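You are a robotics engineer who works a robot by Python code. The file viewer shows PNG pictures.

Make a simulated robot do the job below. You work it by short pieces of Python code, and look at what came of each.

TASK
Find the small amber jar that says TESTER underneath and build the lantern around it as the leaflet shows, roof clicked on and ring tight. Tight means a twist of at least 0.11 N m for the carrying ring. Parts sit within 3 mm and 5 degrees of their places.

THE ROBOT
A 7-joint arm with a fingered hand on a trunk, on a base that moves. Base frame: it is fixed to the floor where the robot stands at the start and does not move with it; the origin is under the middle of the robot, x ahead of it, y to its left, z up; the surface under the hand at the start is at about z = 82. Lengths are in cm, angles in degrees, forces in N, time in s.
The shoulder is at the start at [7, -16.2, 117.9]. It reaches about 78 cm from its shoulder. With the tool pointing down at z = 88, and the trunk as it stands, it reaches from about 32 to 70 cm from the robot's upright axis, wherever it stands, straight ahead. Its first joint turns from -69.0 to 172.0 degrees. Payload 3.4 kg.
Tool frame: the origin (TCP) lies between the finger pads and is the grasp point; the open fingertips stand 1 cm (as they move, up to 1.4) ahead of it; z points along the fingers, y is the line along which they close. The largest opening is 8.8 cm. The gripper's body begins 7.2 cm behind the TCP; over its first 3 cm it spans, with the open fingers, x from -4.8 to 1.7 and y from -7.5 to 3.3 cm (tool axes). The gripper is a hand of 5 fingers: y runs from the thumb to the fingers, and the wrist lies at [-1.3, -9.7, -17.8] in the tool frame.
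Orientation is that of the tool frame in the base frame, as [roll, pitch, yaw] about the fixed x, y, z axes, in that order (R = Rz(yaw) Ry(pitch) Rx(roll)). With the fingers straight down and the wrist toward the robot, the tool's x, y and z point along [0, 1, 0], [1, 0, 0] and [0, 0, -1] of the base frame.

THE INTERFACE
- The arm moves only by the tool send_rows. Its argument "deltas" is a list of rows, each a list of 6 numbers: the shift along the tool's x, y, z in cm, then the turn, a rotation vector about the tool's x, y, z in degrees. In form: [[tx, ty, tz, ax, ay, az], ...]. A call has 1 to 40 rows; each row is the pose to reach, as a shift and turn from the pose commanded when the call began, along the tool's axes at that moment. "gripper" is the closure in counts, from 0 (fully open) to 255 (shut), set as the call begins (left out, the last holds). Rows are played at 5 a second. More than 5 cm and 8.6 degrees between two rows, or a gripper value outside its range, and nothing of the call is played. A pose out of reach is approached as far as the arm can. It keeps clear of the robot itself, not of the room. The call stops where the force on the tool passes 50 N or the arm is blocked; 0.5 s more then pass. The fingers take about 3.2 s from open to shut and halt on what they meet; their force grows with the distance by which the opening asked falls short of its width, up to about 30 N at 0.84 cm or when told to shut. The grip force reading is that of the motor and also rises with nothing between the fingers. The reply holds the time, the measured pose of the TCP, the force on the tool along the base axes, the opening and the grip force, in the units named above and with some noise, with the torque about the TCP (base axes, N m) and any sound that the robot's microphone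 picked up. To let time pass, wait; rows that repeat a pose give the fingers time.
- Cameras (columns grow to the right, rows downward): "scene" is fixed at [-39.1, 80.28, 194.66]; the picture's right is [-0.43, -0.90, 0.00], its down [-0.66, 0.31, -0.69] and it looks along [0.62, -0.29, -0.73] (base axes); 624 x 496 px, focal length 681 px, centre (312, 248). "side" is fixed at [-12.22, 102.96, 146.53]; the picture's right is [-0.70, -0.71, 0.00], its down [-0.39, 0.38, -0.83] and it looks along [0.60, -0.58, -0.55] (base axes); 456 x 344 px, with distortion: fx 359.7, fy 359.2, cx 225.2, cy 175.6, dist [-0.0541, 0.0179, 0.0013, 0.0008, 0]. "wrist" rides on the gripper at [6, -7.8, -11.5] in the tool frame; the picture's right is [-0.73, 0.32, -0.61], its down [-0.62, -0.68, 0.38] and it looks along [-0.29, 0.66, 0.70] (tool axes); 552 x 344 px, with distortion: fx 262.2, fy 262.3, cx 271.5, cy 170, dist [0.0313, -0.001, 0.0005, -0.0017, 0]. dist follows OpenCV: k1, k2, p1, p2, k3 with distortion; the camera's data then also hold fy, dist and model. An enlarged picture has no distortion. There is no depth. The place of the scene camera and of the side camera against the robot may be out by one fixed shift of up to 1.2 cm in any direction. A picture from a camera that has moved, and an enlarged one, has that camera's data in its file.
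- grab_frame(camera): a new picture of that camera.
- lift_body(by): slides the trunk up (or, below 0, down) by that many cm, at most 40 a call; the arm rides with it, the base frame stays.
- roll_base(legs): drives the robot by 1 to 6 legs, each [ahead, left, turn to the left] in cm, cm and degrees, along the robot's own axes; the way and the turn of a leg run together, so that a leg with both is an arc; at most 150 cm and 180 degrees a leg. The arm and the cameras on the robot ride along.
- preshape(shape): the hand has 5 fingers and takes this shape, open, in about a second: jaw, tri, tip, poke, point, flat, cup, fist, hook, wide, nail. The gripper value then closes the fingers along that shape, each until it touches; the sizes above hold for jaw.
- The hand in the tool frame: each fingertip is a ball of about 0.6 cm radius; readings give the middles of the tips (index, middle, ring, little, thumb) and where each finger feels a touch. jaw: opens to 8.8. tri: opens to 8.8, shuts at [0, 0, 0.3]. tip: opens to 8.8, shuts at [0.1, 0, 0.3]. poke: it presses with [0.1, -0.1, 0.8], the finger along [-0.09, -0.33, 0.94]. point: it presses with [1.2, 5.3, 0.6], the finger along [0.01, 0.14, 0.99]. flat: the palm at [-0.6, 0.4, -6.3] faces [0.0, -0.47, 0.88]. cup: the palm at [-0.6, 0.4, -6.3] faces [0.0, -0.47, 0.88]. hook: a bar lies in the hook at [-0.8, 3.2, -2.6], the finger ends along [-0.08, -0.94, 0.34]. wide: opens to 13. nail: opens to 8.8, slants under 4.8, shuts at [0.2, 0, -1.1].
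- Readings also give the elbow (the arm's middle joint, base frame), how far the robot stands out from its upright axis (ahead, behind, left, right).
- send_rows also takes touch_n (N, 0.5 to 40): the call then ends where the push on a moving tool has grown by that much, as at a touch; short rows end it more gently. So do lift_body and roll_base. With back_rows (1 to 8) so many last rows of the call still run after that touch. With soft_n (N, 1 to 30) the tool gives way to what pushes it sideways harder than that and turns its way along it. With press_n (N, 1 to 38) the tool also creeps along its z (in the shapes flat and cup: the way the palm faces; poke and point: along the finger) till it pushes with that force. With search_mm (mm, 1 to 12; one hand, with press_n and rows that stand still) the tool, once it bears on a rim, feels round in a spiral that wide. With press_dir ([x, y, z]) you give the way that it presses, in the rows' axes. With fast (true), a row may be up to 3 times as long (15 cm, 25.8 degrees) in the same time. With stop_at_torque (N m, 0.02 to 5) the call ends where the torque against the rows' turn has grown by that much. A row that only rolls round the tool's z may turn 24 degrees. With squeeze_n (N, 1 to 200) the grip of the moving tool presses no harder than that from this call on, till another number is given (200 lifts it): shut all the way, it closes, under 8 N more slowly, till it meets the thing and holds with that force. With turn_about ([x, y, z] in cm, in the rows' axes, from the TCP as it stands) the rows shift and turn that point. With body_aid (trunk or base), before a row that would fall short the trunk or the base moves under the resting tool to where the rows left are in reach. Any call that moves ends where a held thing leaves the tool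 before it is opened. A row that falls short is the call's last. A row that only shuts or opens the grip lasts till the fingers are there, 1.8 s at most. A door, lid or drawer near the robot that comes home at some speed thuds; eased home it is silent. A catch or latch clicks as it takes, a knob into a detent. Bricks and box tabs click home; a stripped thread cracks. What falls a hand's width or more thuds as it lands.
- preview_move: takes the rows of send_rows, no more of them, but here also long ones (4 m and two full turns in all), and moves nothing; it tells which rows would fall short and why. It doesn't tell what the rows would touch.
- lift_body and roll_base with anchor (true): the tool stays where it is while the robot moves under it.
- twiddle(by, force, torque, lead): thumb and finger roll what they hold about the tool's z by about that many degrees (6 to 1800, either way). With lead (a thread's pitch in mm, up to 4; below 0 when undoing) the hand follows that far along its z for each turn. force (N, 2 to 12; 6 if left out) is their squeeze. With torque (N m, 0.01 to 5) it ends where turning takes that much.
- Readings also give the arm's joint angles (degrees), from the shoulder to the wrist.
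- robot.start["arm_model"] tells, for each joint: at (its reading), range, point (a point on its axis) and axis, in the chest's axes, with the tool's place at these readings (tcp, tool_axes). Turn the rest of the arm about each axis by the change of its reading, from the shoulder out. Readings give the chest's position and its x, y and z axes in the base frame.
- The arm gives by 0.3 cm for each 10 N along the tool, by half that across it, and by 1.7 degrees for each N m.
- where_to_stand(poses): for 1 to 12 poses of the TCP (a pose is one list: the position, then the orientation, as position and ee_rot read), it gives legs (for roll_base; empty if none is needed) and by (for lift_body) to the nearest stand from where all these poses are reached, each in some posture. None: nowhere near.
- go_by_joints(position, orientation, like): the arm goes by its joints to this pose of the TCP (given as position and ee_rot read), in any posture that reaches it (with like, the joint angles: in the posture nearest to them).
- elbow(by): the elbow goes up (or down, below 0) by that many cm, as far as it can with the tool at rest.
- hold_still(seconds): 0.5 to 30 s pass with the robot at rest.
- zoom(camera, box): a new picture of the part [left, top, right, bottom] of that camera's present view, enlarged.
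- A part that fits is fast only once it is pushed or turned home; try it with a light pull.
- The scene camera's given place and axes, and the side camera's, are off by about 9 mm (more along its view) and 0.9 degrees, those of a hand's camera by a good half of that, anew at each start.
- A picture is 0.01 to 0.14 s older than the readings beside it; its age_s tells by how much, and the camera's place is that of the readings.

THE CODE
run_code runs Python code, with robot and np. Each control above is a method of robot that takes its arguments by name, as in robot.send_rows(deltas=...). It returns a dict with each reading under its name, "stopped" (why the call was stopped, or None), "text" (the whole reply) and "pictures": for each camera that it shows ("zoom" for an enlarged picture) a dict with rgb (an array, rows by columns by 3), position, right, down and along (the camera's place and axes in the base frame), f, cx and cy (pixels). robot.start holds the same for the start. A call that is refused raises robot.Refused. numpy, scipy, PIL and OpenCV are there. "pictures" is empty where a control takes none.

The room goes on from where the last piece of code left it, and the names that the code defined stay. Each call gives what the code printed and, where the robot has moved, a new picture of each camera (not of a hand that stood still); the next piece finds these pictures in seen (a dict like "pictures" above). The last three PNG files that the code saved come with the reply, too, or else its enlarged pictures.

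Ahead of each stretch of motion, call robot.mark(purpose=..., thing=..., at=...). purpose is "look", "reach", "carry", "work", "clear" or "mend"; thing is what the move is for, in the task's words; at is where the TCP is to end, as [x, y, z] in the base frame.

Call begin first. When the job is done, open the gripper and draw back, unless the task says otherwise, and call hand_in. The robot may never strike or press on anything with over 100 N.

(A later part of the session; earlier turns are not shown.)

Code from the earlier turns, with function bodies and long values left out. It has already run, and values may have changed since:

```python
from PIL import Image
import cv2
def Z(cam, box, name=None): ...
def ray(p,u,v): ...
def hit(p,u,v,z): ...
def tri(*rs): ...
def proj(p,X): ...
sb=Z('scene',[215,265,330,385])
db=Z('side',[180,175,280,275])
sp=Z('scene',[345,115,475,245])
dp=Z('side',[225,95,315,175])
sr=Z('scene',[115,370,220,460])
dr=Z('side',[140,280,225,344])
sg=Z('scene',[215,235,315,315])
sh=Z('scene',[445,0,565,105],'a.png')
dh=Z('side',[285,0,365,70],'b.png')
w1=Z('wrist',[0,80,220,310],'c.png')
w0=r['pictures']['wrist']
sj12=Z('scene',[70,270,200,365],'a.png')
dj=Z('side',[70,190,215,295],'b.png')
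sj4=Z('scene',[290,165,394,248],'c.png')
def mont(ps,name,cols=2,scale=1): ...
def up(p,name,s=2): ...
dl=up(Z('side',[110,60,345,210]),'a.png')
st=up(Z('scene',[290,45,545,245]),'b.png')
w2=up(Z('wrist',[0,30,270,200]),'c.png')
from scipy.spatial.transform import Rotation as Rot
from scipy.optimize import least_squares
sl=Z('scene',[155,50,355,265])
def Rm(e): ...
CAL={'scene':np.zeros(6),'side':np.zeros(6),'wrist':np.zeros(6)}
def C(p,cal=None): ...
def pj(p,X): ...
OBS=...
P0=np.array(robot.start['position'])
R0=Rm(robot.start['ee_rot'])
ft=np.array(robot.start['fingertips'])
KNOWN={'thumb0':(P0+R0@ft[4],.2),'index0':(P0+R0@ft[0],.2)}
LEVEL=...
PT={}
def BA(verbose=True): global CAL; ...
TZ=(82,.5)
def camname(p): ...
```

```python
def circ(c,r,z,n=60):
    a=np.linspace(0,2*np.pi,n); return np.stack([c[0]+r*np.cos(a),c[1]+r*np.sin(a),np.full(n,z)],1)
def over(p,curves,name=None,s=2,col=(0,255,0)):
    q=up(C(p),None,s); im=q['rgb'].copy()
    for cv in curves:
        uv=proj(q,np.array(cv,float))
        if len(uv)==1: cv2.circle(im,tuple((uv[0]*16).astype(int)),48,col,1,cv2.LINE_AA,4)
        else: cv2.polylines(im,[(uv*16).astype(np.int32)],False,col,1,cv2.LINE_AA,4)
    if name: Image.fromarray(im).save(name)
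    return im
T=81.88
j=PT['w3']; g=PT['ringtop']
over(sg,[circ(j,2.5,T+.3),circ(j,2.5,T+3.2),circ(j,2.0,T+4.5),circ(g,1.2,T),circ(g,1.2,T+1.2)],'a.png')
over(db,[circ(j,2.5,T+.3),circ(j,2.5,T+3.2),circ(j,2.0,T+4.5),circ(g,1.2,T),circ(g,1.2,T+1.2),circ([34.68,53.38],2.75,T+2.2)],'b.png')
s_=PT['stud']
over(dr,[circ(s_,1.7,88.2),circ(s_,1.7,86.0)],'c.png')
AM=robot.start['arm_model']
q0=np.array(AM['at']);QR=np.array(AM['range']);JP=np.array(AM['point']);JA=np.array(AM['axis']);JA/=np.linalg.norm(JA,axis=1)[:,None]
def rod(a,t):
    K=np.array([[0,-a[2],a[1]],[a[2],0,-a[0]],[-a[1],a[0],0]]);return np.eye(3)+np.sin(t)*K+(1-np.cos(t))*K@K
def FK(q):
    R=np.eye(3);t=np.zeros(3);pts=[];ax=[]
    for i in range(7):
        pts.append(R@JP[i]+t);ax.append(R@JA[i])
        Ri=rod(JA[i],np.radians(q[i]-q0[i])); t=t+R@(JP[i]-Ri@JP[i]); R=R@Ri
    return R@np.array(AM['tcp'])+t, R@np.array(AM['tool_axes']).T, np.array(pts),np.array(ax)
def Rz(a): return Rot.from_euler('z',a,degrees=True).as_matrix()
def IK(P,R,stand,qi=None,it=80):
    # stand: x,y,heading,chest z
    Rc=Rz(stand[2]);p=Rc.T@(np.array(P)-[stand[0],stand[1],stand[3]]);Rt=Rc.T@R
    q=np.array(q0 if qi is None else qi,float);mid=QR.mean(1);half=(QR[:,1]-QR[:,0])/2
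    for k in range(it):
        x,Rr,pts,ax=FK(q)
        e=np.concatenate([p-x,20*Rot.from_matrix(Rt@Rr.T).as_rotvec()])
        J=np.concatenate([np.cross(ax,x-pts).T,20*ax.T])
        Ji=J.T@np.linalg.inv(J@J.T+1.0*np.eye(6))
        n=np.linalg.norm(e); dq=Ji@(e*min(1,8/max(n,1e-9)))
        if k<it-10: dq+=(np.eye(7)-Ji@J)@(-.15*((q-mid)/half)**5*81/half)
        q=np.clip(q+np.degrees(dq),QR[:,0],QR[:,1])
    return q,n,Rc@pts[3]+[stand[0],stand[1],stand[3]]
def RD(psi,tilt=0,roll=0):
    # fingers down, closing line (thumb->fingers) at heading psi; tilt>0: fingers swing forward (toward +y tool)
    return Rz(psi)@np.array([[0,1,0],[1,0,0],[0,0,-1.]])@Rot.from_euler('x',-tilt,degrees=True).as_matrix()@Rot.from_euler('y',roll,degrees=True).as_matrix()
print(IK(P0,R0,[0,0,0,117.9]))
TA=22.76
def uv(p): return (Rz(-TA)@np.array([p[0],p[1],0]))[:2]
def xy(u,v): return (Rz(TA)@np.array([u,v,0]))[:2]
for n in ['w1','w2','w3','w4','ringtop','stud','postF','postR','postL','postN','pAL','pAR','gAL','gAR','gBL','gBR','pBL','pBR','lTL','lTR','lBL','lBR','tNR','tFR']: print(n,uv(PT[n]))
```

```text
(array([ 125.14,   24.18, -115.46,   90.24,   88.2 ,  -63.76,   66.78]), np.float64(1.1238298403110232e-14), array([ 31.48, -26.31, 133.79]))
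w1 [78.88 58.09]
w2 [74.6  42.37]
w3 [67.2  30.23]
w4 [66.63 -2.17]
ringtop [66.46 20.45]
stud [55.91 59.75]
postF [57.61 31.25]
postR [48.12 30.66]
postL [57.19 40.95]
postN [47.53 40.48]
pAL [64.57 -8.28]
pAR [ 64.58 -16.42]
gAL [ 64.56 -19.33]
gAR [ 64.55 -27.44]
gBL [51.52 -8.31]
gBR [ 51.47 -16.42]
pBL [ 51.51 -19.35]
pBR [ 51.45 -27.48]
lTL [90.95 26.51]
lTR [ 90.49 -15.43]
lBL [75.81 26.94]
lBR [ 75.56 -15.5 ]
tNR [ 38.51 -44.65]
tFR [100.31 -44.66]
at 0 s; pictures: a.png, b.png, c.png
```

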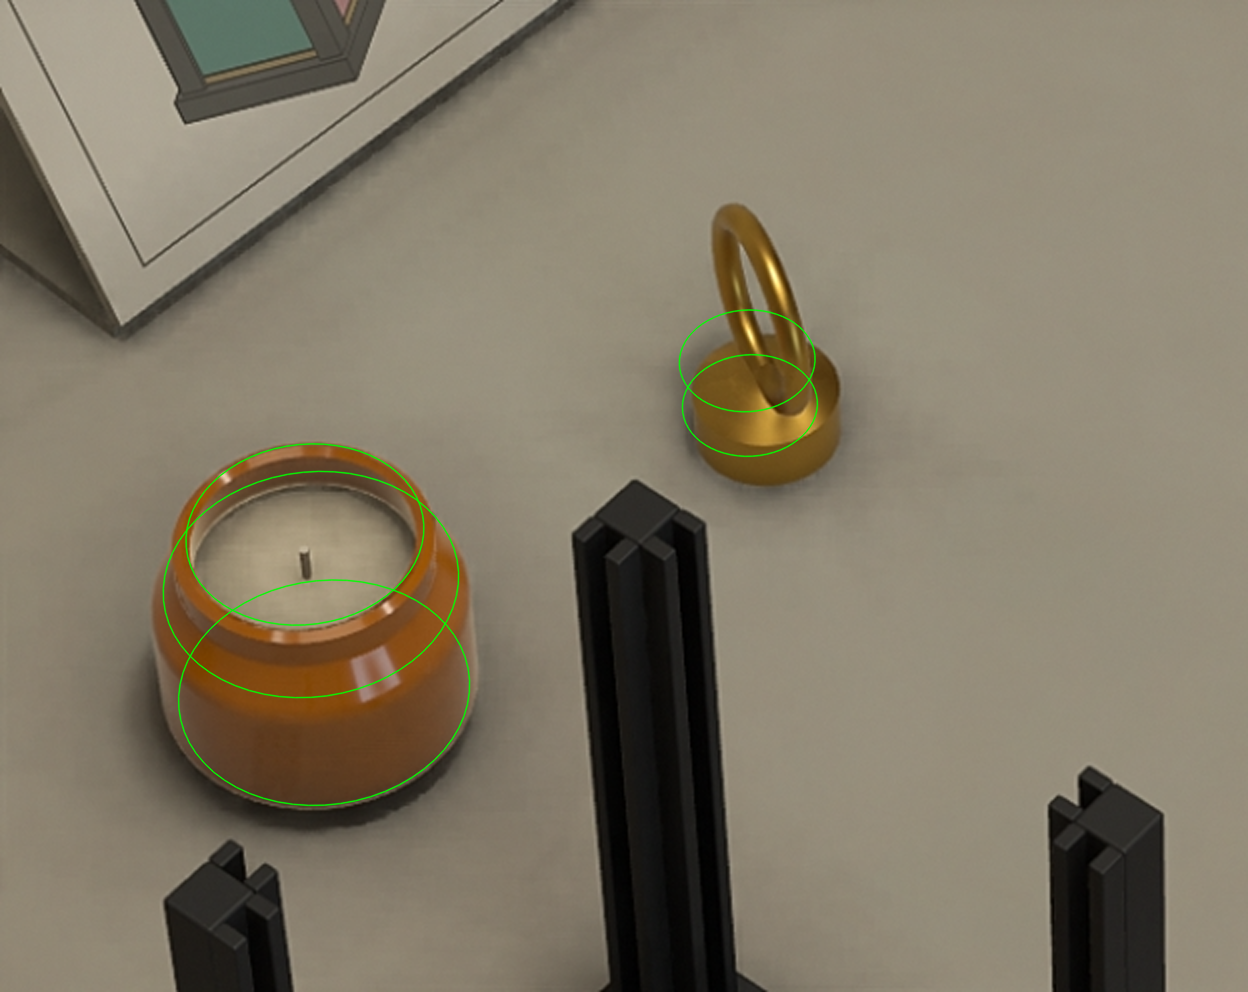

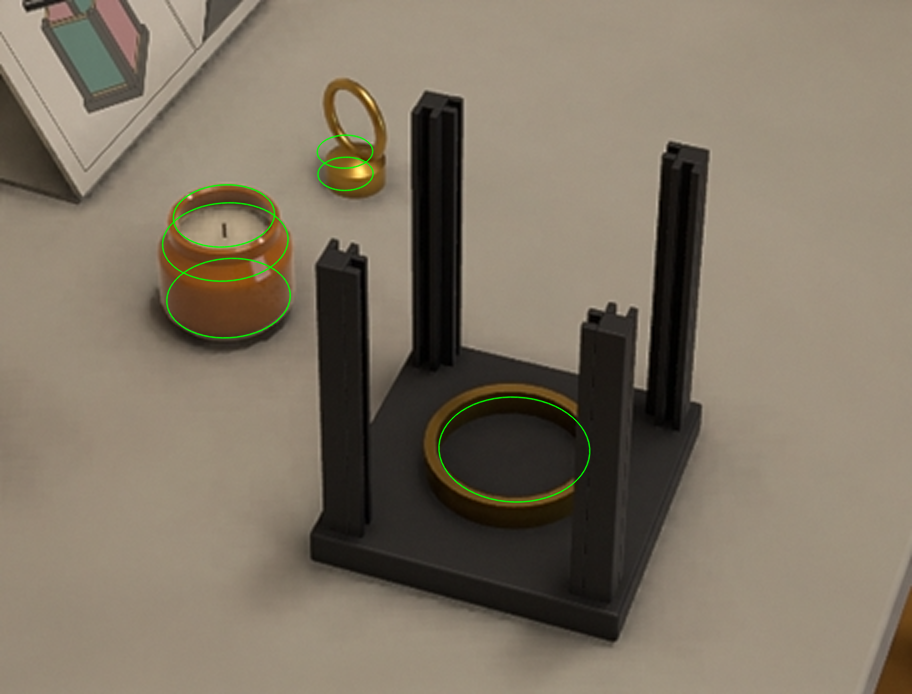

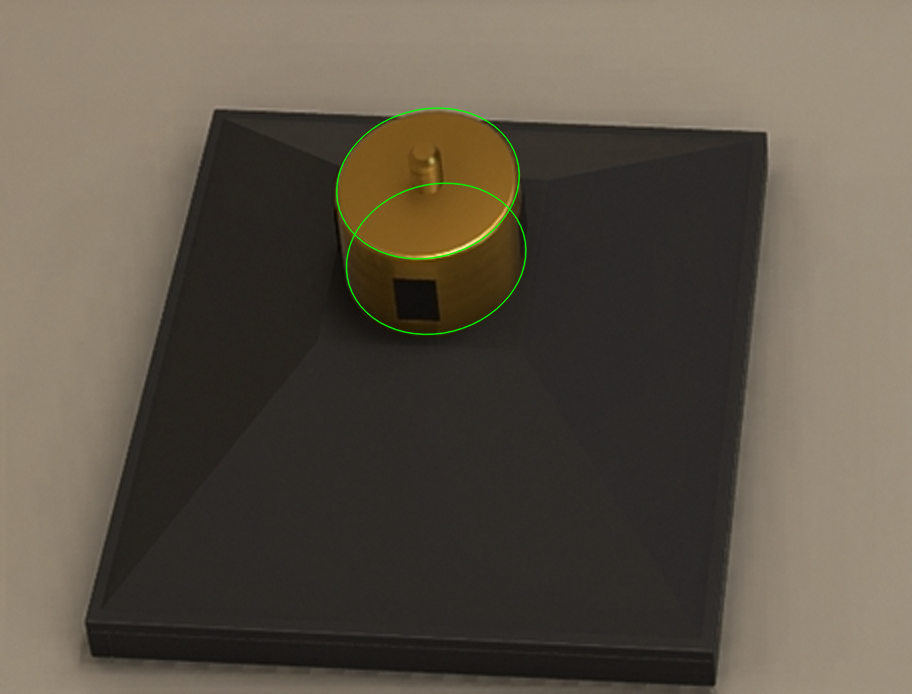

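```python
del OBS['ringtop']
def TP(u,v,z): return np.array([*xy(u,v),z])
poses={'J3':(67.2,30.2,85,80,0),'J3i':(67,32,105,95,80),'J2':(74.6,42.4,85,70,0),'J2i':(72,42,105,95,80),'J1':(78.9,58.1,85,60,0),'J1i':(72,52,105,95,80),'J4':(66.6,-2.2,85,0,0),
'put93':(52.6,35.8,86,93,0),'put3':(52.6,35.8,86,3,0),'pA':(64.6,-12.3,93,0,0),'gA':(64.6,-23.4,93,0,0),'gAu':(64.6,-23.4,107,0,0),'pB':(51.5,-23.4,93,0,0),'gB':(51.5,-12.4,93,0,0),
'iL':(52.3,40.5,107,93,0),'iR':(52.9,31,107,93,0),'iF':(48,35.5,107,3,0),'iB':(57.3,36,107,3,0),'iFd':(48,35.5,95,3,0),'roof':(55.9,59.7,87.5,70,0),'ring':(66,20,83,40,0),'scr0':(52.6,35.8,104,0,0),'scr120':(52.6,35.8,104,120,0)}
import time
def evalstand(u,v,h,z,show=False):
    stand=[*xy(u,v),TA+h,z];out={}
    for n,(a,b,c,psi,tl) in poses.items():
        q,e,el=IK(TP(a,b,c),RD(TA+psi,tl),stand,it=50)
        m=np.minimum(q-QR[:,0],QR[:,1]-q).min()
        out[n]=round(m) if e<.1 else -round(e,1)
        if show: print(n,q.round(0),round(e,2),uv(el).round(0),el[2].round(0))
    return out
t=time.time()
for s in [(12,30,0,125),(16,35,0,125),(16,35,0,135),(16,25,15,130),(18,40,0,130),(18,30,15,128)]:
    print(s,{k:float(v) for k,v in evalstand(*s).items()})
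print(time.time()-t)
Image.fromarray(up(robot.start['pictures']['scene'],None)['rgb']).save('a.png')
```

```text
(12, 30, 0, 125) {'J3': 34.0, 'J3i': -9.0, 'J2': -14.8, 'J2i': -17.8, 'J1': -28.6, 'J1i': -5.4, 'J4': 50.0, 'put93': 45.0, 'put3': 5.0, 'pA': 50.0, 'gA': 43.0, 'gAu': 27.0, 'pB': 44.0, 'gB': 37.0, 'iL': 30.0, 'iR': 28.0, 'iF': 10.0, 'iB': 17.0, 'iFd': 6.0, 'roof': 4.0, 'ring': 46.0, 'scr0': 14.0, 'scr120': 20.0}
(16, 35, 0, 125) {'J3': 39.0, 'J3i': -2.8, 'J2': 25.0, 'J2i': -7.9, 'J1': -25.9, 'J1i': -11.4, 'J4': 48.0, 'put93': 37.0, 'put3': -0.1, 'pA': 51.0, 'gA': 34.0, 'gAu': 24.0, 'pB': 27.0, 'gB': 42.0, 'iL': 23.0, 'iR': 20.0, 'iF': -3.5, 'iB': 13.0, 'iFd': 0.0, 'roof': 17.0, 'ring': 44.0, 'scr0': 5.0, 'scr120': 22.0}
(16, 35, 0, 135) {'J3': 37.0, 'J3i': -7.6, 'J2': -9.3, 'J2i': -8.3, 'J1': -23.4, 'J1i': -12.6, 'J4': 40.0, 'put93': 2.0, 'put3': 4.0, 'pA': 5.0, 'gA': -4.5, 'gAu': 36.0, 'pB': 40.0, 'gB': 54.0, 'iL': 27.0, 'iR': 23.0, 'iF': 1.0, 'iB': 10.0, 'iFd': -1.2, 'roof': 12.0, 'ring': 28.0, 'scr0': 4.0, 'scr120': 27.0}
(16, 25, 15, 130) {'J3': 52.0, 'J3i': 3.0, 'J2': 10.0, 'J2i': -1.7, 'J1': -19.0, 'J1i': -10.2, 'J4': 49.0, 'put93': 36.0, 'put3': -0.2, 'pA': 43.0, 'gA': 20.0, 'gAu': 38.0, 'pB': 41.0, 'gB': 16.0, 'iL': 25.0, 'iR': 15.0, 'iF': 5.0, 'iB': 12.0, 'iFd': 0.0, 'roof': 13.0, 'ring': 47.0, 'scr0': 9.0, 'scr120': 30.0}
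(18, 40, 0, 130) {'J3': 40.0, 'J3i': -11.0, 'J2': 32.0, 'J2i': -5.6, 'J1': -16.3, 'J1i': -7.8, 'J4': 28.0, 'put93': 35.0, 'put3': -1.1, 'pA': 44.0, 'gA': -11.7, 'gAu': 10.0, 'pB': 4.0, 'gB': 29.0, 'iL': 16.0, 'iR': 16.0, 'iF': -10.9, 'iB': 5.0, 'iFd': -5.2, 'roof': 25.0, 'ring': 28.0, 'scr0': -1.7, 'scr120': 24.0}
(18, 30, 15, 128) {'J3': 46.0, 'J3i': 5.0, 'J2': 43.0, 'J2i': 3.0, 'J1': -17.7, 'J1i': -0.9, 'J4': 46.0, 'put93': 31.0, 'put3': -0.8, 'pA': 41.0, 'gA': 9.0, 'gAu': 31.0, 'pB': 20.0, 'gB': 23.0, 'iL': 14.0, 'iR': 7.0, 'iF': -5.6, 'iB': 6.0, 'iFd': -2.0, 'roof': 25.0, 'ring': 44.0, 'scr0': 1.0, 'scr120': 21.0}
1.4781224727630615
at 0 s; pictures: a.png
```

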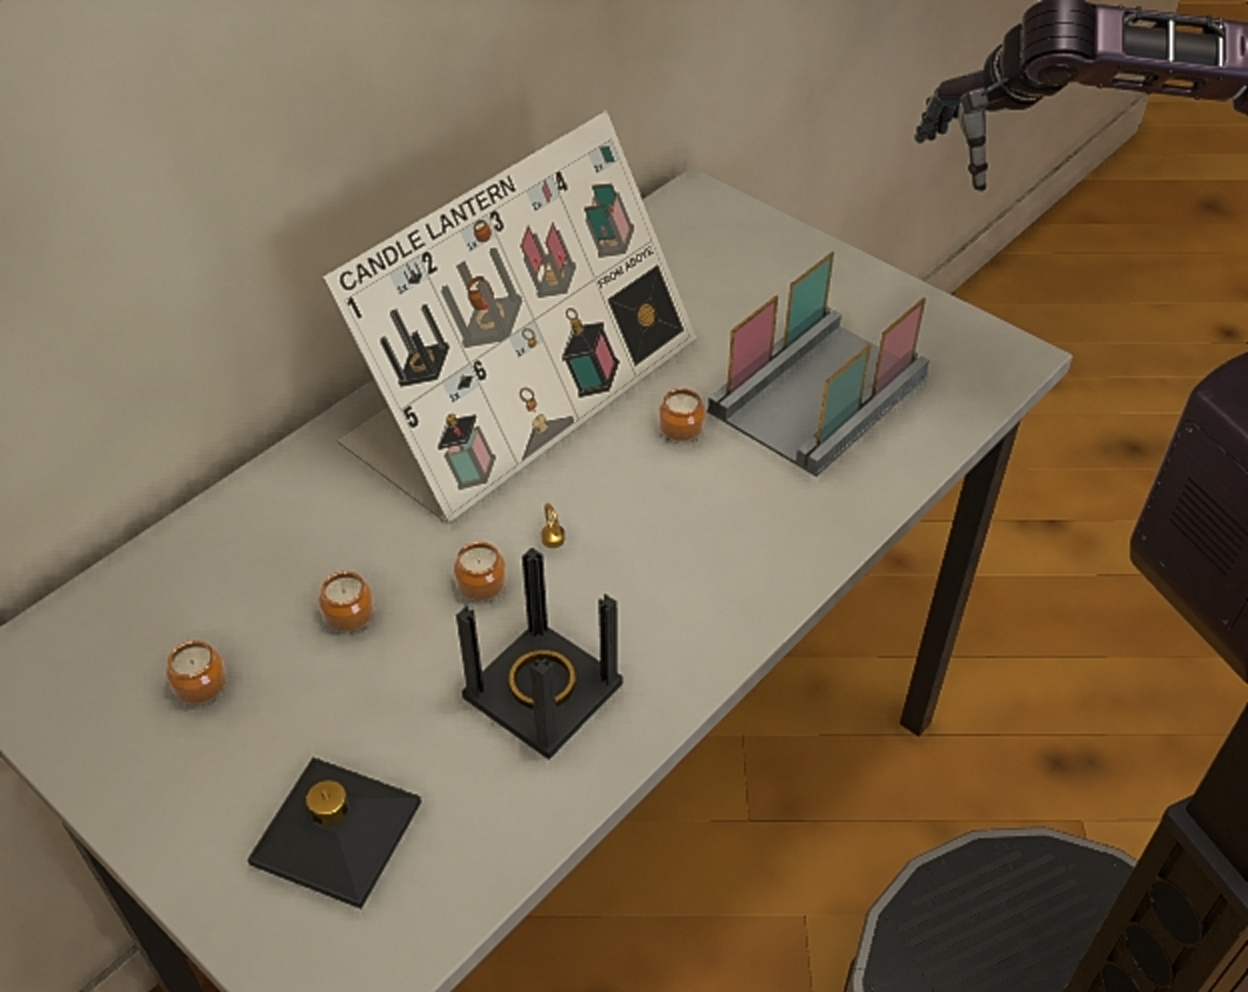

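```python
mid=QR.mean(1);half=(QR[:,1]-QR[:,0])/2
def IK(P,R,stand,qi=None,it=40):
    Rc=Rz(stand[2]);p=Rc.T@(np.array(P)-[stand[0],stand[1],stand[3]]);Rt=Rc.T@R
    qi=np.clip(np.array([100,25,-90,80,70,-50,65.] if qi is None else qi,float),QR[:,0]+.1,QR[:,1]-.1)
    def f(q):
        x,Rr,pts,ax=FK(q)
        return np.concatenate([x-p,20*Rot.from_matrix(Rr@Rt.T).as_rotvec(),.3*((q-mid)/half)**3])
    def jac(q):
        x,Rr,pts,ax=FK(q)
        return np.concatenate([np.radians(np.concatenate([np.cross(ax,x-pts).T,20*ax.T])),np.diag(.9*((q-mid)/half)**2/half)])
    s=least_squares(f,qi,jac,bounds=(QR[:,0],QR[:,1]),max_nfev=it)
    q=s.x
    return q,np.linalg.norm(s.fun[:6]),Rc@FK(q)[2][3]+[stand[0],stand[1],stand[3]]
for s in [(12,30,0,125),(12,38,0,125),(14,38,0,125),(12,35,10,125),(10,32,20,125),(16,42,-10,125),(20,42,-20,125)]:
    print(s,{k:float(v) for k,v in evalstand(*s).items()})
evalstand(14,38,0,125,True);
def eul(R): return Rot.from_matrix(R).as_euler('xyz',degrees=True)
def plist(names): return [[*map(float,TP(*poses[n][:3])),*map(float,eul(RD(TA+poses[n][3],poses[n][4])))] for n in names]
print(robot.where_to_stand(poses=plist(['J3','J3i','J2','J4','put93','gA','pB','iL','iF','iFd','roof','ring']))['text'])
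```

```text
(12, 30, 0, 125) {'J3': 30.0, 'J3i': -1.6, 'J2': -2.9, 'J2i': -3.8, 'J1': -10.7, 'J1i': -5.3, 'J4': 42.0, 'put93': 34.0, 'put3': 5.0, 'pA': 41.0, 'gA': 34.0, 'gAu': 24.0, 'pB': 46.0, 'gB': 37.0, 'iL': 30.0, 'iR': 28.0, 'iF': 10.0, 'iB': 18.0, 'iFd': 6.0, 'roof': 4.0, 'ring': 41.0, 'scr0': 15.0, 'scr120': 21.0}
(12, 38, 0, 125) {'J3': 27.0, 'J3i': -3.0, 'J2': -1.3, 'J2i': -3.8, 'J1': -7.4, 'J1i': -4.0, 'J4': 47.0, 'put93': 34.0, 'put3': 4.0, 'pA': 38.0, 'gA': -2.5, 'gAu': -1.2, 'pB': 35.0, 'gB': 53.0, 'iL': 29.0, 'iR': 24.0, 'iF': -0.5, 'iB': 16.0, 'iFd': 3.0, 'roof': 22.0, 'ring': 42.0, 'scr0': 9.0, 'scr120': 18.0}
(14, 38, 0, 125) {'J3': 29.0, 'J3i': -2.2, 'J2': 17.0, 'J2i': -2.8, 'J1': -6.0, 'J1i': -2.8, 'J4': 47.0, 'put93': 34.0, 'put3': 1.0, 'pA': 41.0, 'gA': -1.6, 'gAu': -0.3, 'pB': 34.0, 'gB': 50.0, 'iL': 26.0, 'iR': 24.0, 'iF': -1.8, 'iB': 14.0, 'iFd': 1.0, 'roof': 23.0, 'ring': 43.0, 'scr0': 5.0, 'scr120': 20.0}
(12, 35, 10, 125) {'J3': 31.0, 'J3i': -1.6, 'J2': 23.0, 'J2i': -2.3, 'J1': -6.1, 'J1i': -2.6, 'J4': 52.0, 'put93': 36.0, 'put3': 0.0, 'pA': 47.0, 'gA': -0.4, 'gAu': 19.0, 'pB': 18.0, 'gB': 42.0, 'iL': 25.0, 'iR': 23.0, 'iF': -1.5, 'iB': 14.0, 'iFd': 1.0, 'roof': 29.0, 'ring': 45.0, 'scr0': 5.0, 'scr120': 21.0}
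(10, 32, 20, 125) {'J3': 33.0, 'J3i': -1.3, 'J2': 24.0, 'J2i': -2.1, 'J1': -6.3, 'J1i': -2.5, 'J4': 58.0, 'put93': 38.0, 'put3': 0.0, 'pA': 52.0, 'gA': 25.0, 'gAu': 25.0, 'pB': 23.0, 'gB': 34.0, 'iL': 25.0, 'iR': 22.0, 'iF': -1.2, 'iB': 11.0, 'iFd': 1.0, 'roof': 35.0, 'ring': 48.0, 'scr0': 6.0, 'scr120': 21.0}
(16, 42, -10, 125) {'J3': 26.0, 'J3i': -3.3, 'J2': -0.2, 'J2i': -3.5, 'J1': -5.7, 'J1i': -3.1, 'J4': 44.0, 'put93': 32.0, 'put3': 2.0, 'pA': 34.0, 'gA': -3.8, 'gAu': -2.5, 'pB': 24.0, 'gB': 44.0, 'iL': 26.0, 'iR': 24.0, 'iF': -2.3, 'iB': 13.0, 'iFd': 1.0, 'roof': 19.0, 'ring': 41.0, 'scr0': 4.0, 'scr120': 18.0}
(20, 42, -20, 125) {'J3': 27.0, 'J3i': -2.9, 'J2': 9.0, 'J2i': -3.0, 'J1': -6.2, 'J1i': -2.6, 'J4': 43.0, 'put93': 31.0, 'put3': 0.0, 'pA': 34.0, 'gA': -3.1, 'gAu': -1.8, 'pB': 25.0, 'gB': 41.0, 'iL': 24.0, 'iR': 24.0, 'iF': -2.8, 'iB': 11.0, 'iFd': -0.3, 'roof': 11.0, 'ring': 39.0, 'scr0': 2.0, 'scr120': 20.0}
J3 [ 58.  31. -77.  66. 100. -52. -61.] 0.0 [45.  8.] 111.0
J3i [ 51.  32. -63.  53.   0.  81.  69.] 2.25 [43.  8.] 109.0
J2 [ 63.  -3. -65.  19.  92. -52. -66.] 0.05 [49. 26.] 112.0
J2i [ 58.  13. -67.  32.   0.  81.  67.] 2.79 [48. 18.] 110.0
J1 [ 65. -20. -83.  12.  93. -30. -41.] 5.98 [46. 35.] 113.0
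J1i [ 61.  -3. -68.  17.   0.  81.  63.] 2.79 [48. 26.] 111.0
J4 [ 36.  61. -54.  73.  63. -34.  12.] 0.0 [32. -4.] 112.0
put93 [ 54.  40. -86. 104.  81. -47. -38.] 0.0 [42.  4.] 110.0
put3 [  75.   24. -124.  122.   19.  -80.  118.] 0.02 [49. 12.] 116.0
pA [ 43.  71. -53.  65.  90. -40. -15.] 0.0 [30. -6.] 117.0
gA [ 63.  56. -64.  12. 117. -51. -62.] 1.63 [39. -2.] 117.0
gAu [ 86.  60. -69.  13. 102. -67. -52.] 0.33 [39. -3.] 125.0
pB [ -9.  77.  -1.  56. 112. -47. -48.] 0.0 [23. -8.] 118.0
gB [ 35.  97. -72.  92. 106. -16. -14.] 0.0 [21. -9.] 126.0
iL [ 92.  37. -93. 118. 100. -51. -15.] 0.0 [47.  6.] 126.0
iR [ 92.  54. -93. 120. 110. -56. -33.] 0.0 [41. -1.] 126.0
iF [ 129.   14. -126.  144.   63.  -66.  131.] 1.76 [46. 17.] 143.0
iB [ 121.   23. -124.  130.   59.  -65.  113.] 0.01 [47. 12.] 139.0
iFd [ 104.    8. -140.  142.   32.  -80.  147.] 0.02 [51. 19.] 131.0
roof [ 59.  -0. -90.  79.  51. -48.  15.] 0.0 [47. 25.] 109.0
ring [ 43.  47. -65.  84.  67. -38. -10.] 0.0 [37.  1.] 109.0
scr0 [ 121.   16. -130.  139.   53.  -69.  132.] 0.01 [48. 15.] 139.0
scr120 [ 92.  39. -99. 108. 121. -61. -61.] 0.0 [47.  5.] 125.0
legs: [[15.0, 22.5, 0.0], [0.0, 0.0, 60.0]]
by: 0.0
at 0 s; pictures: scene, wrist, side
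```

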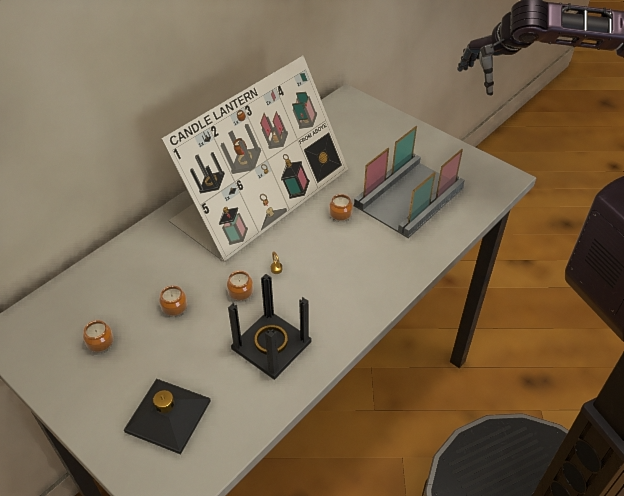

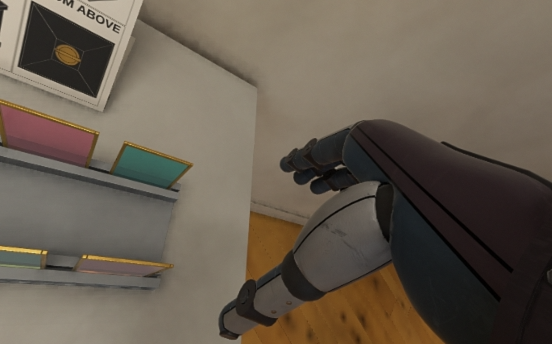

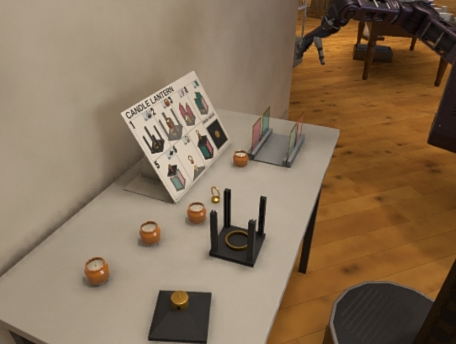

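```python
def PZ(u,v,z,psi,tl=0,rl=0): return TP(u,v,z),RD(TA+psi,tl,rl)
poses.update({'J3i':(64,32,106,30,0,80),'J2i':(68,42,106,35,0,80),'J1i':(70,50,106,40,0,80),'J4i':(64,6,106,20,0,80)})
def evalstand(u,v,h,z,show=False,names=None):
    stand=[*xy(u,v),TA+h,z];out={}
    for n in (names or poses):
        q,e,el=IK(*PZ(*poses[n]),stand)
        m=np.minimum(q-QR[:,0],QR[:,1]-q).min()
        out[n]=float(round(m) if e<.1 else -round(e,1))
        if show: print(n,q.round(0),round(e,2),uv(el).round(0),el[2].round(0))
    return out
nm=['J3','J3i','gA','gAu','pB','iF','iFd','iR','roof']
res=[]
for u in (2,6,10):
  for v in (22,27,32):
    for h in (10,20,30):
      for z in (122,130):
        o=evalstand(u,v,h,z,names=nm); res.append((min(o.values()),(u,v,h,z),o))
res.sort(key=lambda a:-a[0])
for r_ in res[:10]: print(r_)
print(evalstand(12,34,22,122,True))
```

```text
(9.0, (2, 22, 30, 122), {'J3': 27.0, 'J3i': 23.0, 'gA': 24.0, 'gAu': 28.0, 'pB': 28.0, 'iF': 12.0, 'iFd': 9.0, 'iR': 23.0, 'roof': 21.0})
(9.0, (10, 22, 20, 122), {'J3': 34.0, 'J3i': 32.0, 'gA': 50.0, 'gAu': 33.0, 'pB': 29.0, 'iF': 14.0, 'iFd': 9.0, 'iR': 27.0, 'roof': 14.0})
(9.0, (10, 27, 10, 122), {'J3': 31.0, 'J3i': 31.0, 'gA': 39.0, 'gAu': 21.0, 'pB': 42.0, 'iF': 12.0, 'iFd': 9.0, 'iR': 26.0, 'roof': 11.0})
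(8.0, (6, 22, 30, 122), {'J3': 32.0, 'J3i': 32.0, 'gA': 38.0, 'gAu': 31.0, 'pB': 22.0, 'iF': 12.0, 'iFd': 8.0, 'iR': 24.0, 'roof': 28.0})
(8.0, (6, 27, 20, 122), {'J3': 29.0, 'J3i': 23.0, 'gA': 38.0, 'gAu': 24.0, 'pB': 35.0, 'iF': 11.0, 'iFd': 8.0, 'iR': 24.0, 'roof': 24.0})
(7.0, (6, 22, 20, 122), {'J3': 30.0, 'J3i': 27.0, 'gA': 49.0, 'gAu': 28.0, 'pB': 35.0, 'iF': 15.0, 'iFd': 10.0, 'iR': 26.0, 'roof': 7.0})
(7.0, (10, 22, 30, 122), {'J3': 36.0, 'J3i': 35.0, 'gA': 36.0, 'gAu': 31.0, 'pB': 28.0, 'iF': 7.0, 'iFd': 7.0, 'iR': 21.0, 'roof': 31.0})
(5.0, (6, 27, 10, 122), {'J3': 25.0, 'J3i': 22.0, 'gA': 32.0, 'gAu': 21.0, 'pB': 48.0, 'iF': 16.0, 'iFd': 11.0, 'iR': 24.0, 'roof': 5.0})
(5.0, (10, 27, 20, 122), {'J3': 33.0, 'J3i': 30.0, 'gA': 31.0, 'gAu': 29.0, 'pB': 28.0, 'iF': 5.0, 'iFd': 7.0, 'iR': 24.0, 'roof': 27.0})
(4.0, (6, 27, 20, 130), {'J3': 28.0, 'J3i': 20.0, 'gA': 20.0, 'gAu': 34.0, 'pB': 6.0, 'iF': 10.0, 'iFd': 4.0, 'iR': 29.0, 'roof': 15.0})
J3 [ 48.  57. -66.  83.  98. -47. -48.] 0.0 [47.  4.] 110.0
J3i [ 14.  52.  -5.  92. 126. -58.  13.] 0.0 [40.  2.] 104.0
J2 [ 59.  33. -69.  56.  89. -47. -37.] 0.0 [52. 17.] 109.0
J2i [ 38.  42. -26.  78. 122. -58.  12.] 0.0 [47. 10.] 105.0
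J1 [ 69.  -1. -72.  12.  90. -36. -38.] 2.81 [50. 36.] 112.0
J1i [ 51.  30. -36.  60. 122. -61.   7.] 0.0 [51. 18.] 107.0
J4 [ 11.  91. -54.  87.  51. -15.  56.] 0.0 [38. -6.] 121.0
put93 [ 45.  62. -73. 116.  76. -43. -25.] 0.0 [46.  2.] 111.0
put3 [  91.   33. -141.  132.   25.  -81.  141.] 0.03 [55. 18.] 121.0
pA [ 62. 102. -96.  78. 115. -23. -15.] 0.0 [33. -8.] 124.0
gA [ -4.  84. -25.  28. 146. -48. -59.] 0.02 [38. -6.] 118.0
gAu [ 62.  98. -64.  39. 117. -62. -41.] 0.01 [35. -7.] 124.0
pB [ 107.  123. -114.   67.  110.  -48.  -44.] 0.0 [22. -9.] 117.0
gB [  70.  124. -109.  100.  107.  -17.  -15.] 0.0 [21. -9.] 126.0
iL [ 96.  60. -92. 126.  99. -54.  -6.] 0.0 [50.  5.] 124.0
iR [ 91.  78. -85. 128. 109. -60. -25.] 0.0 [44. -2.] 123.0
iF [ 140.   29. -133.  144.   79.  -69.  126.] 3.43 [47. 17.] 142.0
iB [ 132.   43. -133.  137.   65.  -72.  114.] 0.01 [49. 11.] 137.0
iFd [ 113.   20. -144.  144.   45.  -77.  152.] 2.34 [54. 24.] 131.0
roof [ 66.  21. -90.  91.  49. -49.  32.] 0.0 [53. 24.] 110.0
ring [ 28.  72. -57.  98.  61. -29.  13.] 0.0 [41. -2.] 112.0
scr0 [ 132.   33. -138.  144.   62.  -72.  133.] 0.7 [50. 16.] 138.0
scr120 [ 94.  63. -95. 117. 119. -62. -52.] 0.0 [49.  3.] 123.0
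J4i [ 140.  105. -147.   69.  164.  -74.  -16.] 2.34 [33. -7.] 115.0
{'J3': 34.0, 'J3i': 23.0, 'J2': 34.0, 'J2i': 23.0, 'J1': -2.8, 'J1i': 20.0, 'J4': 56.0, 'put93': 28.0, 'put3': 0.0, 'pA': 45.0, 'gA': 18.0, 'gAu': 19.0, 'pB': 24.0, 'gB': 23.0, 'iL': 18.0, 'iR': 16.0, 'iF': -3.4, 'iB': 7.0, 'iFd': -2.3, 'roof': 32.0, 'ring': 46.0, 'scr0': -0.7, 'scr120': 19.0, 'J4i': -2.3}
at 0 s; pictures: none, as the robot has not moved
```

```python
LAST=robot.start
def show(r):
    global LAST
    LAST=r; print(r['text'])
robot.mark(purpose='reach',thing='small amber jar nearest the lantern base',at=[45.3,62.9,118.8])
r=robot.lift_body(by=5)
th=40.8; d=xy(10,27); al=(Rz(-th/2)@np.array([*d,0]))[:2]/np.sinc(np.radians(th/2)/np.pi)
r=robot.roll_base(legs=[[float(al[0]),float(al[1]),th]]); show(r)
r=robot.preshape(shape='tri'); show(r)
```

```text
t: 3.9
position: [46.06, 62.42, 118.66]
ee_rot: [-179.8, -0.2, 129.8]
ft_force: [1.0, 0.6, 0.2]
ft_torque: [-0.02, 0.01, 0.0]
opening: 8.77
finger_force: 0.0
shape: jaw
fingertips: [[0.49, 4.91, 0.24], [-0.98, 5.0, 0.3], [-2.29, 4.96, -0.02], [-3.65, 4.82, -1.55], [0.03, -4.96, 0.06]]
joint angles: [109.4, 27.5, -91.5, 91.0, 74.2, -80.9, 65.0]
elbow: [43.09, 29.6, 132.47]
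trunk travel left (down, up): [-71.6, 22.4]
robot x, y, heading: [-1.2, 29.09, 40.1]
stands out: [63.9, 26.1, 26.1, 34.2]
chest position: [-0.71, 29.12, 123.0]
chest axes: [[0.7673, 0.6412, -0.0012], [-0.6412, 0.7673, 0.0006], [0.0013, 0.0003, 1.0]]
t: 4.8
position: [46.21, 62.28, 118.75]
ee_rot: [-179.9, -0.2, 129.8]
ft_force: [-0.8, 0.3, -0.3]
ft_torque: [-0.02, 0.03, -0.03]
opening: 8.62
finger_force: 0.1
shape: tri
fingertips: [[0.69, 4.87, 0.15], [-0.68, 4.93, 0.34], [-2.11, -0.61, -4.38], [-3.1, -0.81, -4.67], [0.03, -4.96, 0.06]]
joint angles: [109.4, 27.6, -91.5, 91.1, 74.2, -80.9, 65.0]
elbow: [43.09, 29.6, 132.47]
trunk travel left (down, up): [-71.6, 22.4]
robot x, y, heading: [-1.2, 29.1, 40.1]
stands out: [63.9, 26.1, 26.1, 34.3]
chest position: [-0.7, 29.09, 123.08]
chest axes: [[0.7674, 0.6412, -0.001], [-0.6412, 0.7674, 0.0013], [0.0016, -0.0003, 1.0]]
at 5 s; pictures: scene, wrist, side
```

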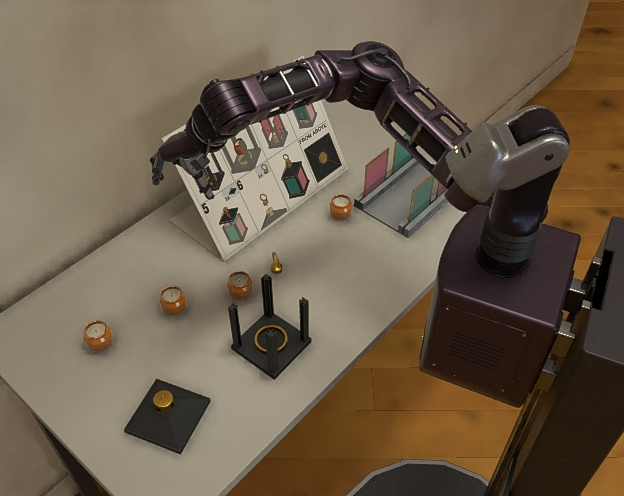

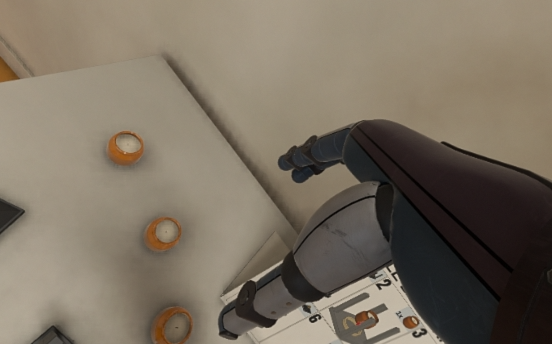

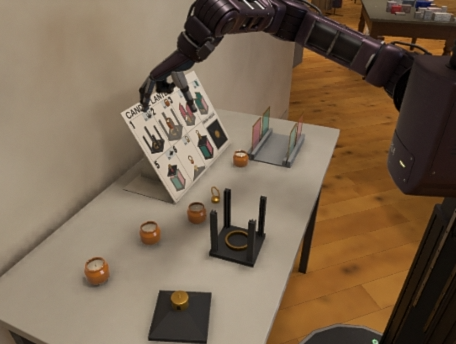

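```python
w3=up(Z('wrist',[0,110,230,344]),'a.png')
sh1=Z('scene',[140,115,244,205]); dh1=Z('side',[130,55,210,120]); mont([sh1,dh1],'b.png')
P1=np.array(LAST['position']);R1=Rm(LAST['ee_rot']);ft=np.array(LAST['fingertips'])
for n,i in (('thumb',4),('index',0)):
    print(n,proj(C(sh1),P1+R1@ft[i]),proj(C(dh1),P1+R1@ft[i]))
for n in ['w1','w2','w3','r1','baseL','lBL']: print(n,proj(C(w3),PT[n]))
def camtool(p,P,R):
    A=np.stack([p['right'],p['down'],p['along']],1); return R.T@(p['position']-P),R.T@A
np.set_printoptions(precision=3)
print(camtool(w3,P1,R1)); print(camtool(w0,P0,R0)); print(seen['wrist']['position'],w3['position'])
np.set_printoptions(precision=2)
wj1=Z('wrist',[80,118,172,176]);wj2=Z('wrist',[118,204,210,262]);wj3=Z('wrist',[140,286,232,344]);wr1=Z('wrist',[0,182,92,240]); mont([wj1,wj2,wj3,wr1],'c.png')
```

```text
thumb [[418.8  438.91]] [[358.81 286.6 ]]
index [[129.58 363.25]] [[107.29 285.7 ]]
w1 [[407.79  97.58]]
w2 [[520.55 356.34]]
w3 [[554.96 637.34]]
r1 [[116.63 291.8 ]]
baseL [[199.72 625.08]]
lBL [[677.38 551.68]]
(array([  6.047,  -7.901, -11.415]), array([[-0.725, -0.624, -0.291],
       [ 0.323, -0.682,  0.657],
       [-0.608,  0.382,  0.696]]))
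(array([  5.714,  -7.84 , -11.326]), array([[-0.728, -0.621, -0.291],
       [ 0.32 , -0.683,  0.657],
       [-0.607,  0.385,  0.696]]))
[ 36.31  61.85 130.2 ] [ 36.31  61.85 130.2 ]
at 5 s; pictures: a.png, b.png, c.png
```

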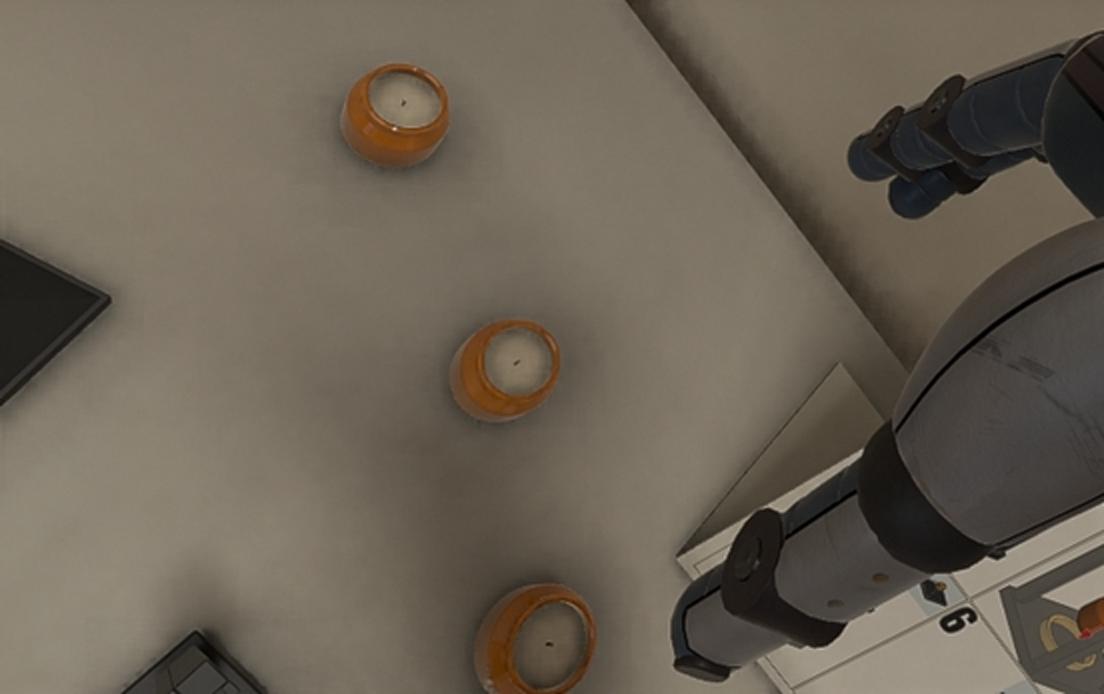

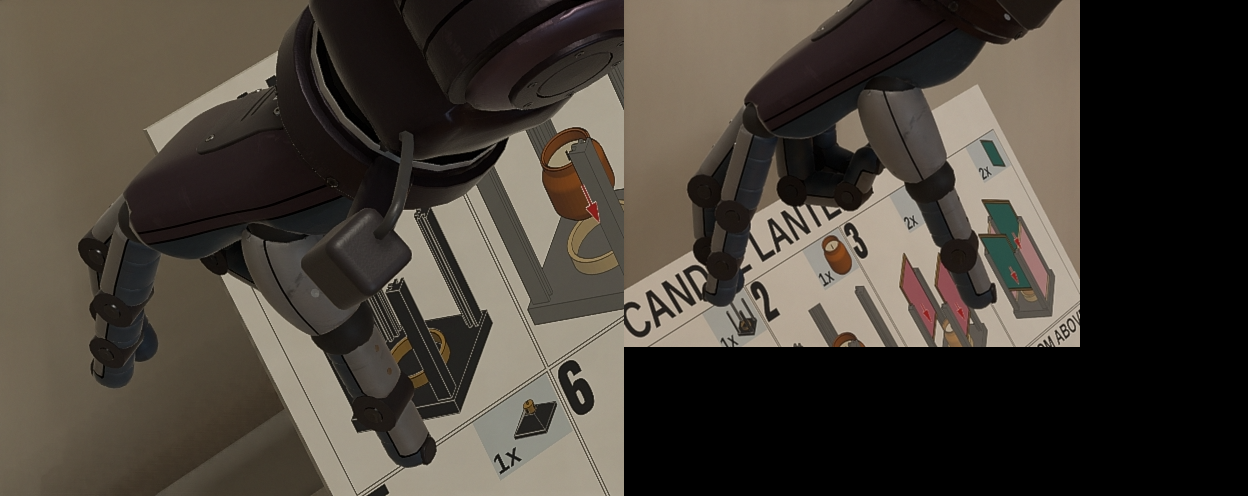

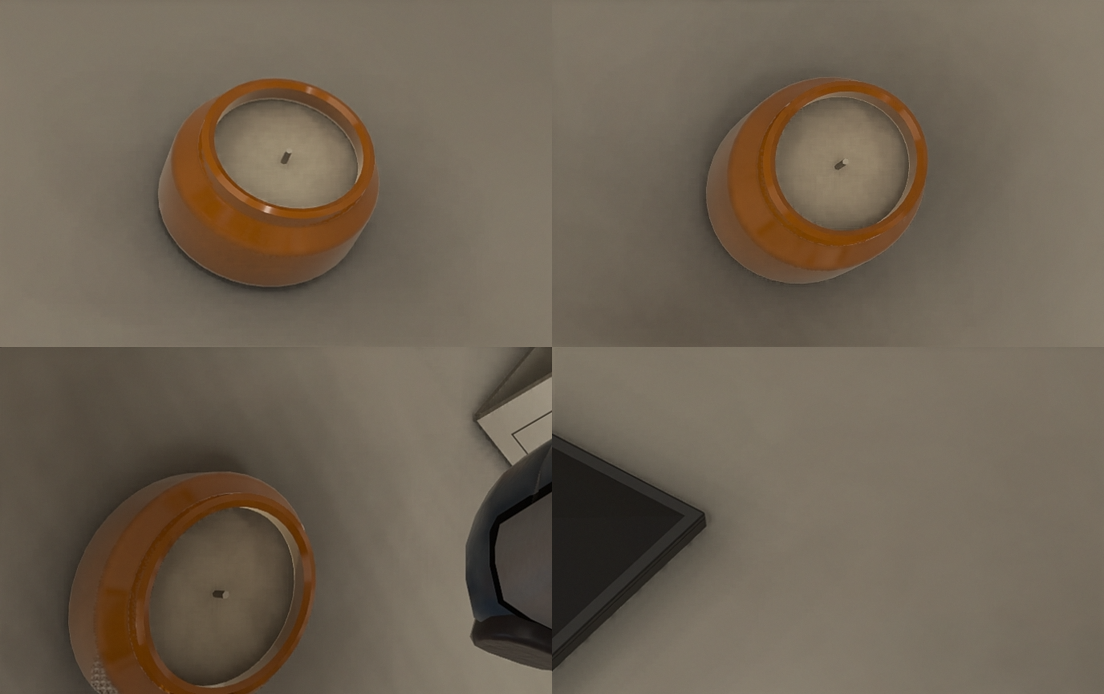

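```python
OBS['w1'].append((wj1,288.5,152));OBS['w2'].append((wj2,845-552,161.5));OBS['w3'].append((wj3,225.5,595-347));OBS['r1'].append((wr1,704-552,513-347))
OBS['lBL'].append((wj3,476,419-347));OBS['baseL'].append((w3,197,632))
OBS['thumb1']=[(sh1,411,446),(dh1,978-624,291)];OBS['index1']=[(sh1,114,368),(dh1,722-624,289),(w3,872,157)]
KNOWN['thumb1']=(P1+R1@ft[4],.25);KNOWN['index1']=(P1+R1@ft[0],.25)
BA()
for n in ['w1','w2','w3','w4','stud','postF','postR','postL','postN','tNR','pAL']: print(n,PT[n])
PAIRS=[(P0,R0,w0),(P1,R1,w3)]
print(proj(C(w3),P1+R1@ft[4]))
```

```text
res postN side [ 2.88 -1.45]
  known thumb0 [-0.05 -0.2  -0.09]
  known index0 [ 0.03 -0.08  0.02]
  known thumb1 [-0.08 -0.02 -0.1 ]
  known index1 [-0.08  0.17  0.  ]
{'scene': array([ 1.05, -0.53, -0.04, -0.7 ,  0.03,  0.05]), 'side': array([-0.12, -1.3 ,  1.06,  0.25, -0.21, -0.15]), 'wrist': array([-0.04, -0.61, -0.24, -0.21, -0.33, -0.29])} 23.6111509884322
w1 [50.11 83.73 86.05]
w2 [52.29 67.62 86.05]
w3 [50.16 53.6  86.05]
w4 [62.19 23.63 86.05]
stud [28.38 76.35 89.15]
postF [41.   50.83 95.43]
postR [32.52 46.6  95.43]
postL [36.86 59.57 95.43]
postN [28.17 55.4  95.42]
tNR [ 52.82 -26.3   82.  ]
pAL [62.71 17.19 94.31]
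[[724.57 620.62]]
at 5 s; pictures: none, as the robot has not moved
```

```python
T=82.0
from scipy.spatial.transform import Slerp
from scipy.interpolate import PchipInterpolator
def mount():
    ms=[camtool(p,P,R) for P,R,p in PAIRS]
    return np.mean([m[0] for m in ms],0), Rot.from_matrix([m[1] for m in ms]).mean().as_matrix()
def toolfromcam(p):
    t,M=mount(); A=Rot.from_matrix(np.stack([p['right'],p['down'],p['along']],1)).as_matrix()
    R=A@M.T; return p['position']-R@t,R
def now():
    p=robot.grab_frame(camera='wrist')['pictures']['wrist']; return toolfromcam(p)
CMD=[(np.array([46.06,62.42,118.66])+P1)/2,R1]
def path(wps,start=None,step=3.5,astep=7.,ease=True):
    S=[tuple(start or CMD)]+list(wps)
    Ps=np.array([s[0] for s in S],float);Rs=Rot.from_matrix([s[1] for s in S])
    L=[max(np.linalg.norm(Ps[i+1]-Ps[i])/step,np.degrees((Rs[i].inv()*Rs[i+1]).magnitude())/astep,1e-3) for i in range(len(S)-1)]
    s=np.concatenate([[0],np.cumsum(L)])
    fp=PchipInterpolator(s,Ps);fr=Slerp(s,Rs)
    n=max(1,int(np.ceil(s[-1])))
    while True:
        t=np.linspace(0,1,n+1)
        if ease: t=.55*t+.45*(3*t**2-2*t**3)
        t=np.clip(t*s[-1],0,s[-1]);P=fp(t);R=fr(t)
        if np.linalg.norm(np.diff(P,axis=0),axis=1).max()<=min(4.9,step*1.3) and np.degrees((R[:-1].inv()*R[1:]).magnitude()).max()<=min(8.5,astep*1.3): break
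        n+=1
    return [(P[i],R[i].as_matrix()) for i in range(1,n+1)]
def rows(pp,start=None):
    P,R=start or CMD
    return [[*map(float,R.T@(p-P)),*map(float,np.degrees(Rot.from_matrix(R.T@r).as_rotvec()))] for p,r in pp]
def brief(r):
    skip=('trunk travel','stands out','chest axes','shape','robot x')
    print('\n'.join(l for l in r['text'].split('\n') if not l.startswith(skip)))
def play(pp,quiet=False,**kw):
    global CMD,LAST
    r=robot.send_rows(deltas=rows(pp),**kw); LAST=r
    p=r['pictures'].get('wrist') or robot.grab_frame(camera='wrist')['pictures']['wrist']
    PAIRS.append((np.array(r['position']),Rm(r['ee_rot']),{k:v for k,v in p.items() if k!='rgb'}))
    Pn,Rn=toolfromcam(p)
    if not quiet: brief(r)
    print('cam-pose',Pn,'err',Pn-pp[-1][0],np.degrees(Rot.from_matrix(Rn@pp[-1][1].T).as_rotvec()),'stopped:',r['stopped'])
    if r['stopped'] or any(k in kw for k in ('press_n','soft_n')): CMD=[Pn,Rn]
    else: CMD=list(pp[-1])
    return r
def sync():
    global CMD
    CMD=list(now())
def go(wps,step=3.5,astep=7.,hold=0,**kw):
    pp=path(wps,step=step,astep=astep); return play(pp+[pp[-1]]*hold,**kw)
def prev(wps):
    print(robot.preview_move(deltas=rows(path(wps)))['text'])
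def G(op): return int(round(255*(1-op/8.7)))
J3=PT['w3'][:2].copy(); RJ3=RD(TA+80)
w=[(np.array([*(J3+[-.5,1]),103]),RD(TA+70)),(np.array([*J3,93]),RJ3)]
prev(w+[(np.array([*J3,85]),RJ3)])
robot.mark(purpose='reach',thing='small amber jar nearest the lantern base',at=[*map(float,J3),84.9])
go(w,gripper=G(7.6));
```

```text
every row is in reach
fingertips at the last pose, as now bent (base frame): [[48.3, 58.1, 84.9], [49.7, 58.5, 84.8], [52.3, 53.4, 89.5], [53.3, 53.4, 89.8], [51.2, 48.6, 85.0]]
t: 8.4
position: [50.08, 53.61, 92.95]
ee_rot: [179.9, -0.1, -167.2]
ft_force: [0.2, 0.6, 0.2]
ft_torque: [0.0, -0.01, 0.0]
opening: 7.63
finger_force: 0.0
fingertips: [[0.73, 4.41, 0.33], [-0.67, 4.42, 0.29], [-2.06, -0.59, -4.72], [-3.05, -0.75, -5.16], [-0.02, -4.44, 0.23]]
joint angles: [76.6, 45.9, -92.9, 82.8, 103.4, -44.0, -35.9]
elbow: [45.49, 20.4, 117.39]
joints allow a turn about the tool's z of: [160.0, -50.0]
chest position: [-0.67, 28.79, 122.94]
cam-pose [49.95 53.58 93.  ] err [-0.21 -0.03 -0.  ] [0.06 0.13 0.15] stopped: None
at 8 s; pictures: scene, wrist, side
```

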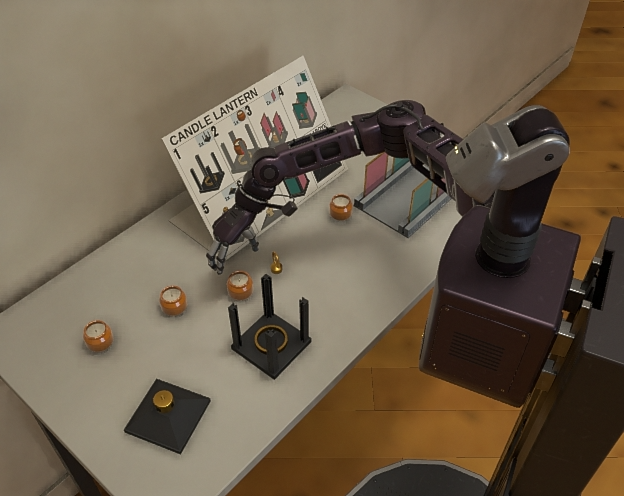

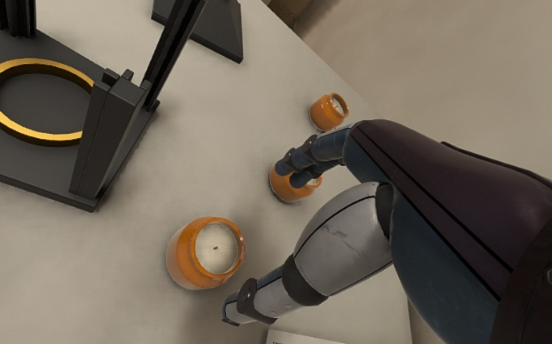

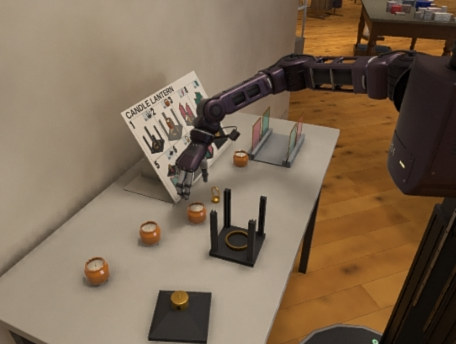

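```python
wa=up(Z('wrist',[0,0,260,220]),'a.png')
wb=Z('wrist',[140,210,270,295]); wc=Z('wrist',[70,60,162,118]); wd=Z('wrist',[283,82,375,140]); we=Z('wrist',[145,0,260,72])
mont([wb,wc,wd,we],'b.png')
print('w3',proj(C(wb),PT['w3']),'postF',proj(C(wc),PT['postF']),'w1',proj(C(wd),PT['w1']),'r1',proj(C(we),PT['r1']),proj(C(we),PT['r2']),'baseL',proj(C(wa),PT['baseL']))
j=PT['w3']
over(wb,[circ(j,2.7,T+.2),circ(j,2.7,T+3.0),circ(j,2.2,T+4.4)],'c.png');
```

```text
w3 [[329.7  162.54]] postF [[348.65 184.88]] w1 [[333.21 149.8 ]] r1 [[474.35 288.83]] [[51.02 72.63]] baseL [[530.92 326.36]]
at 8 s; pictures: a.png, b.png, c.png
```

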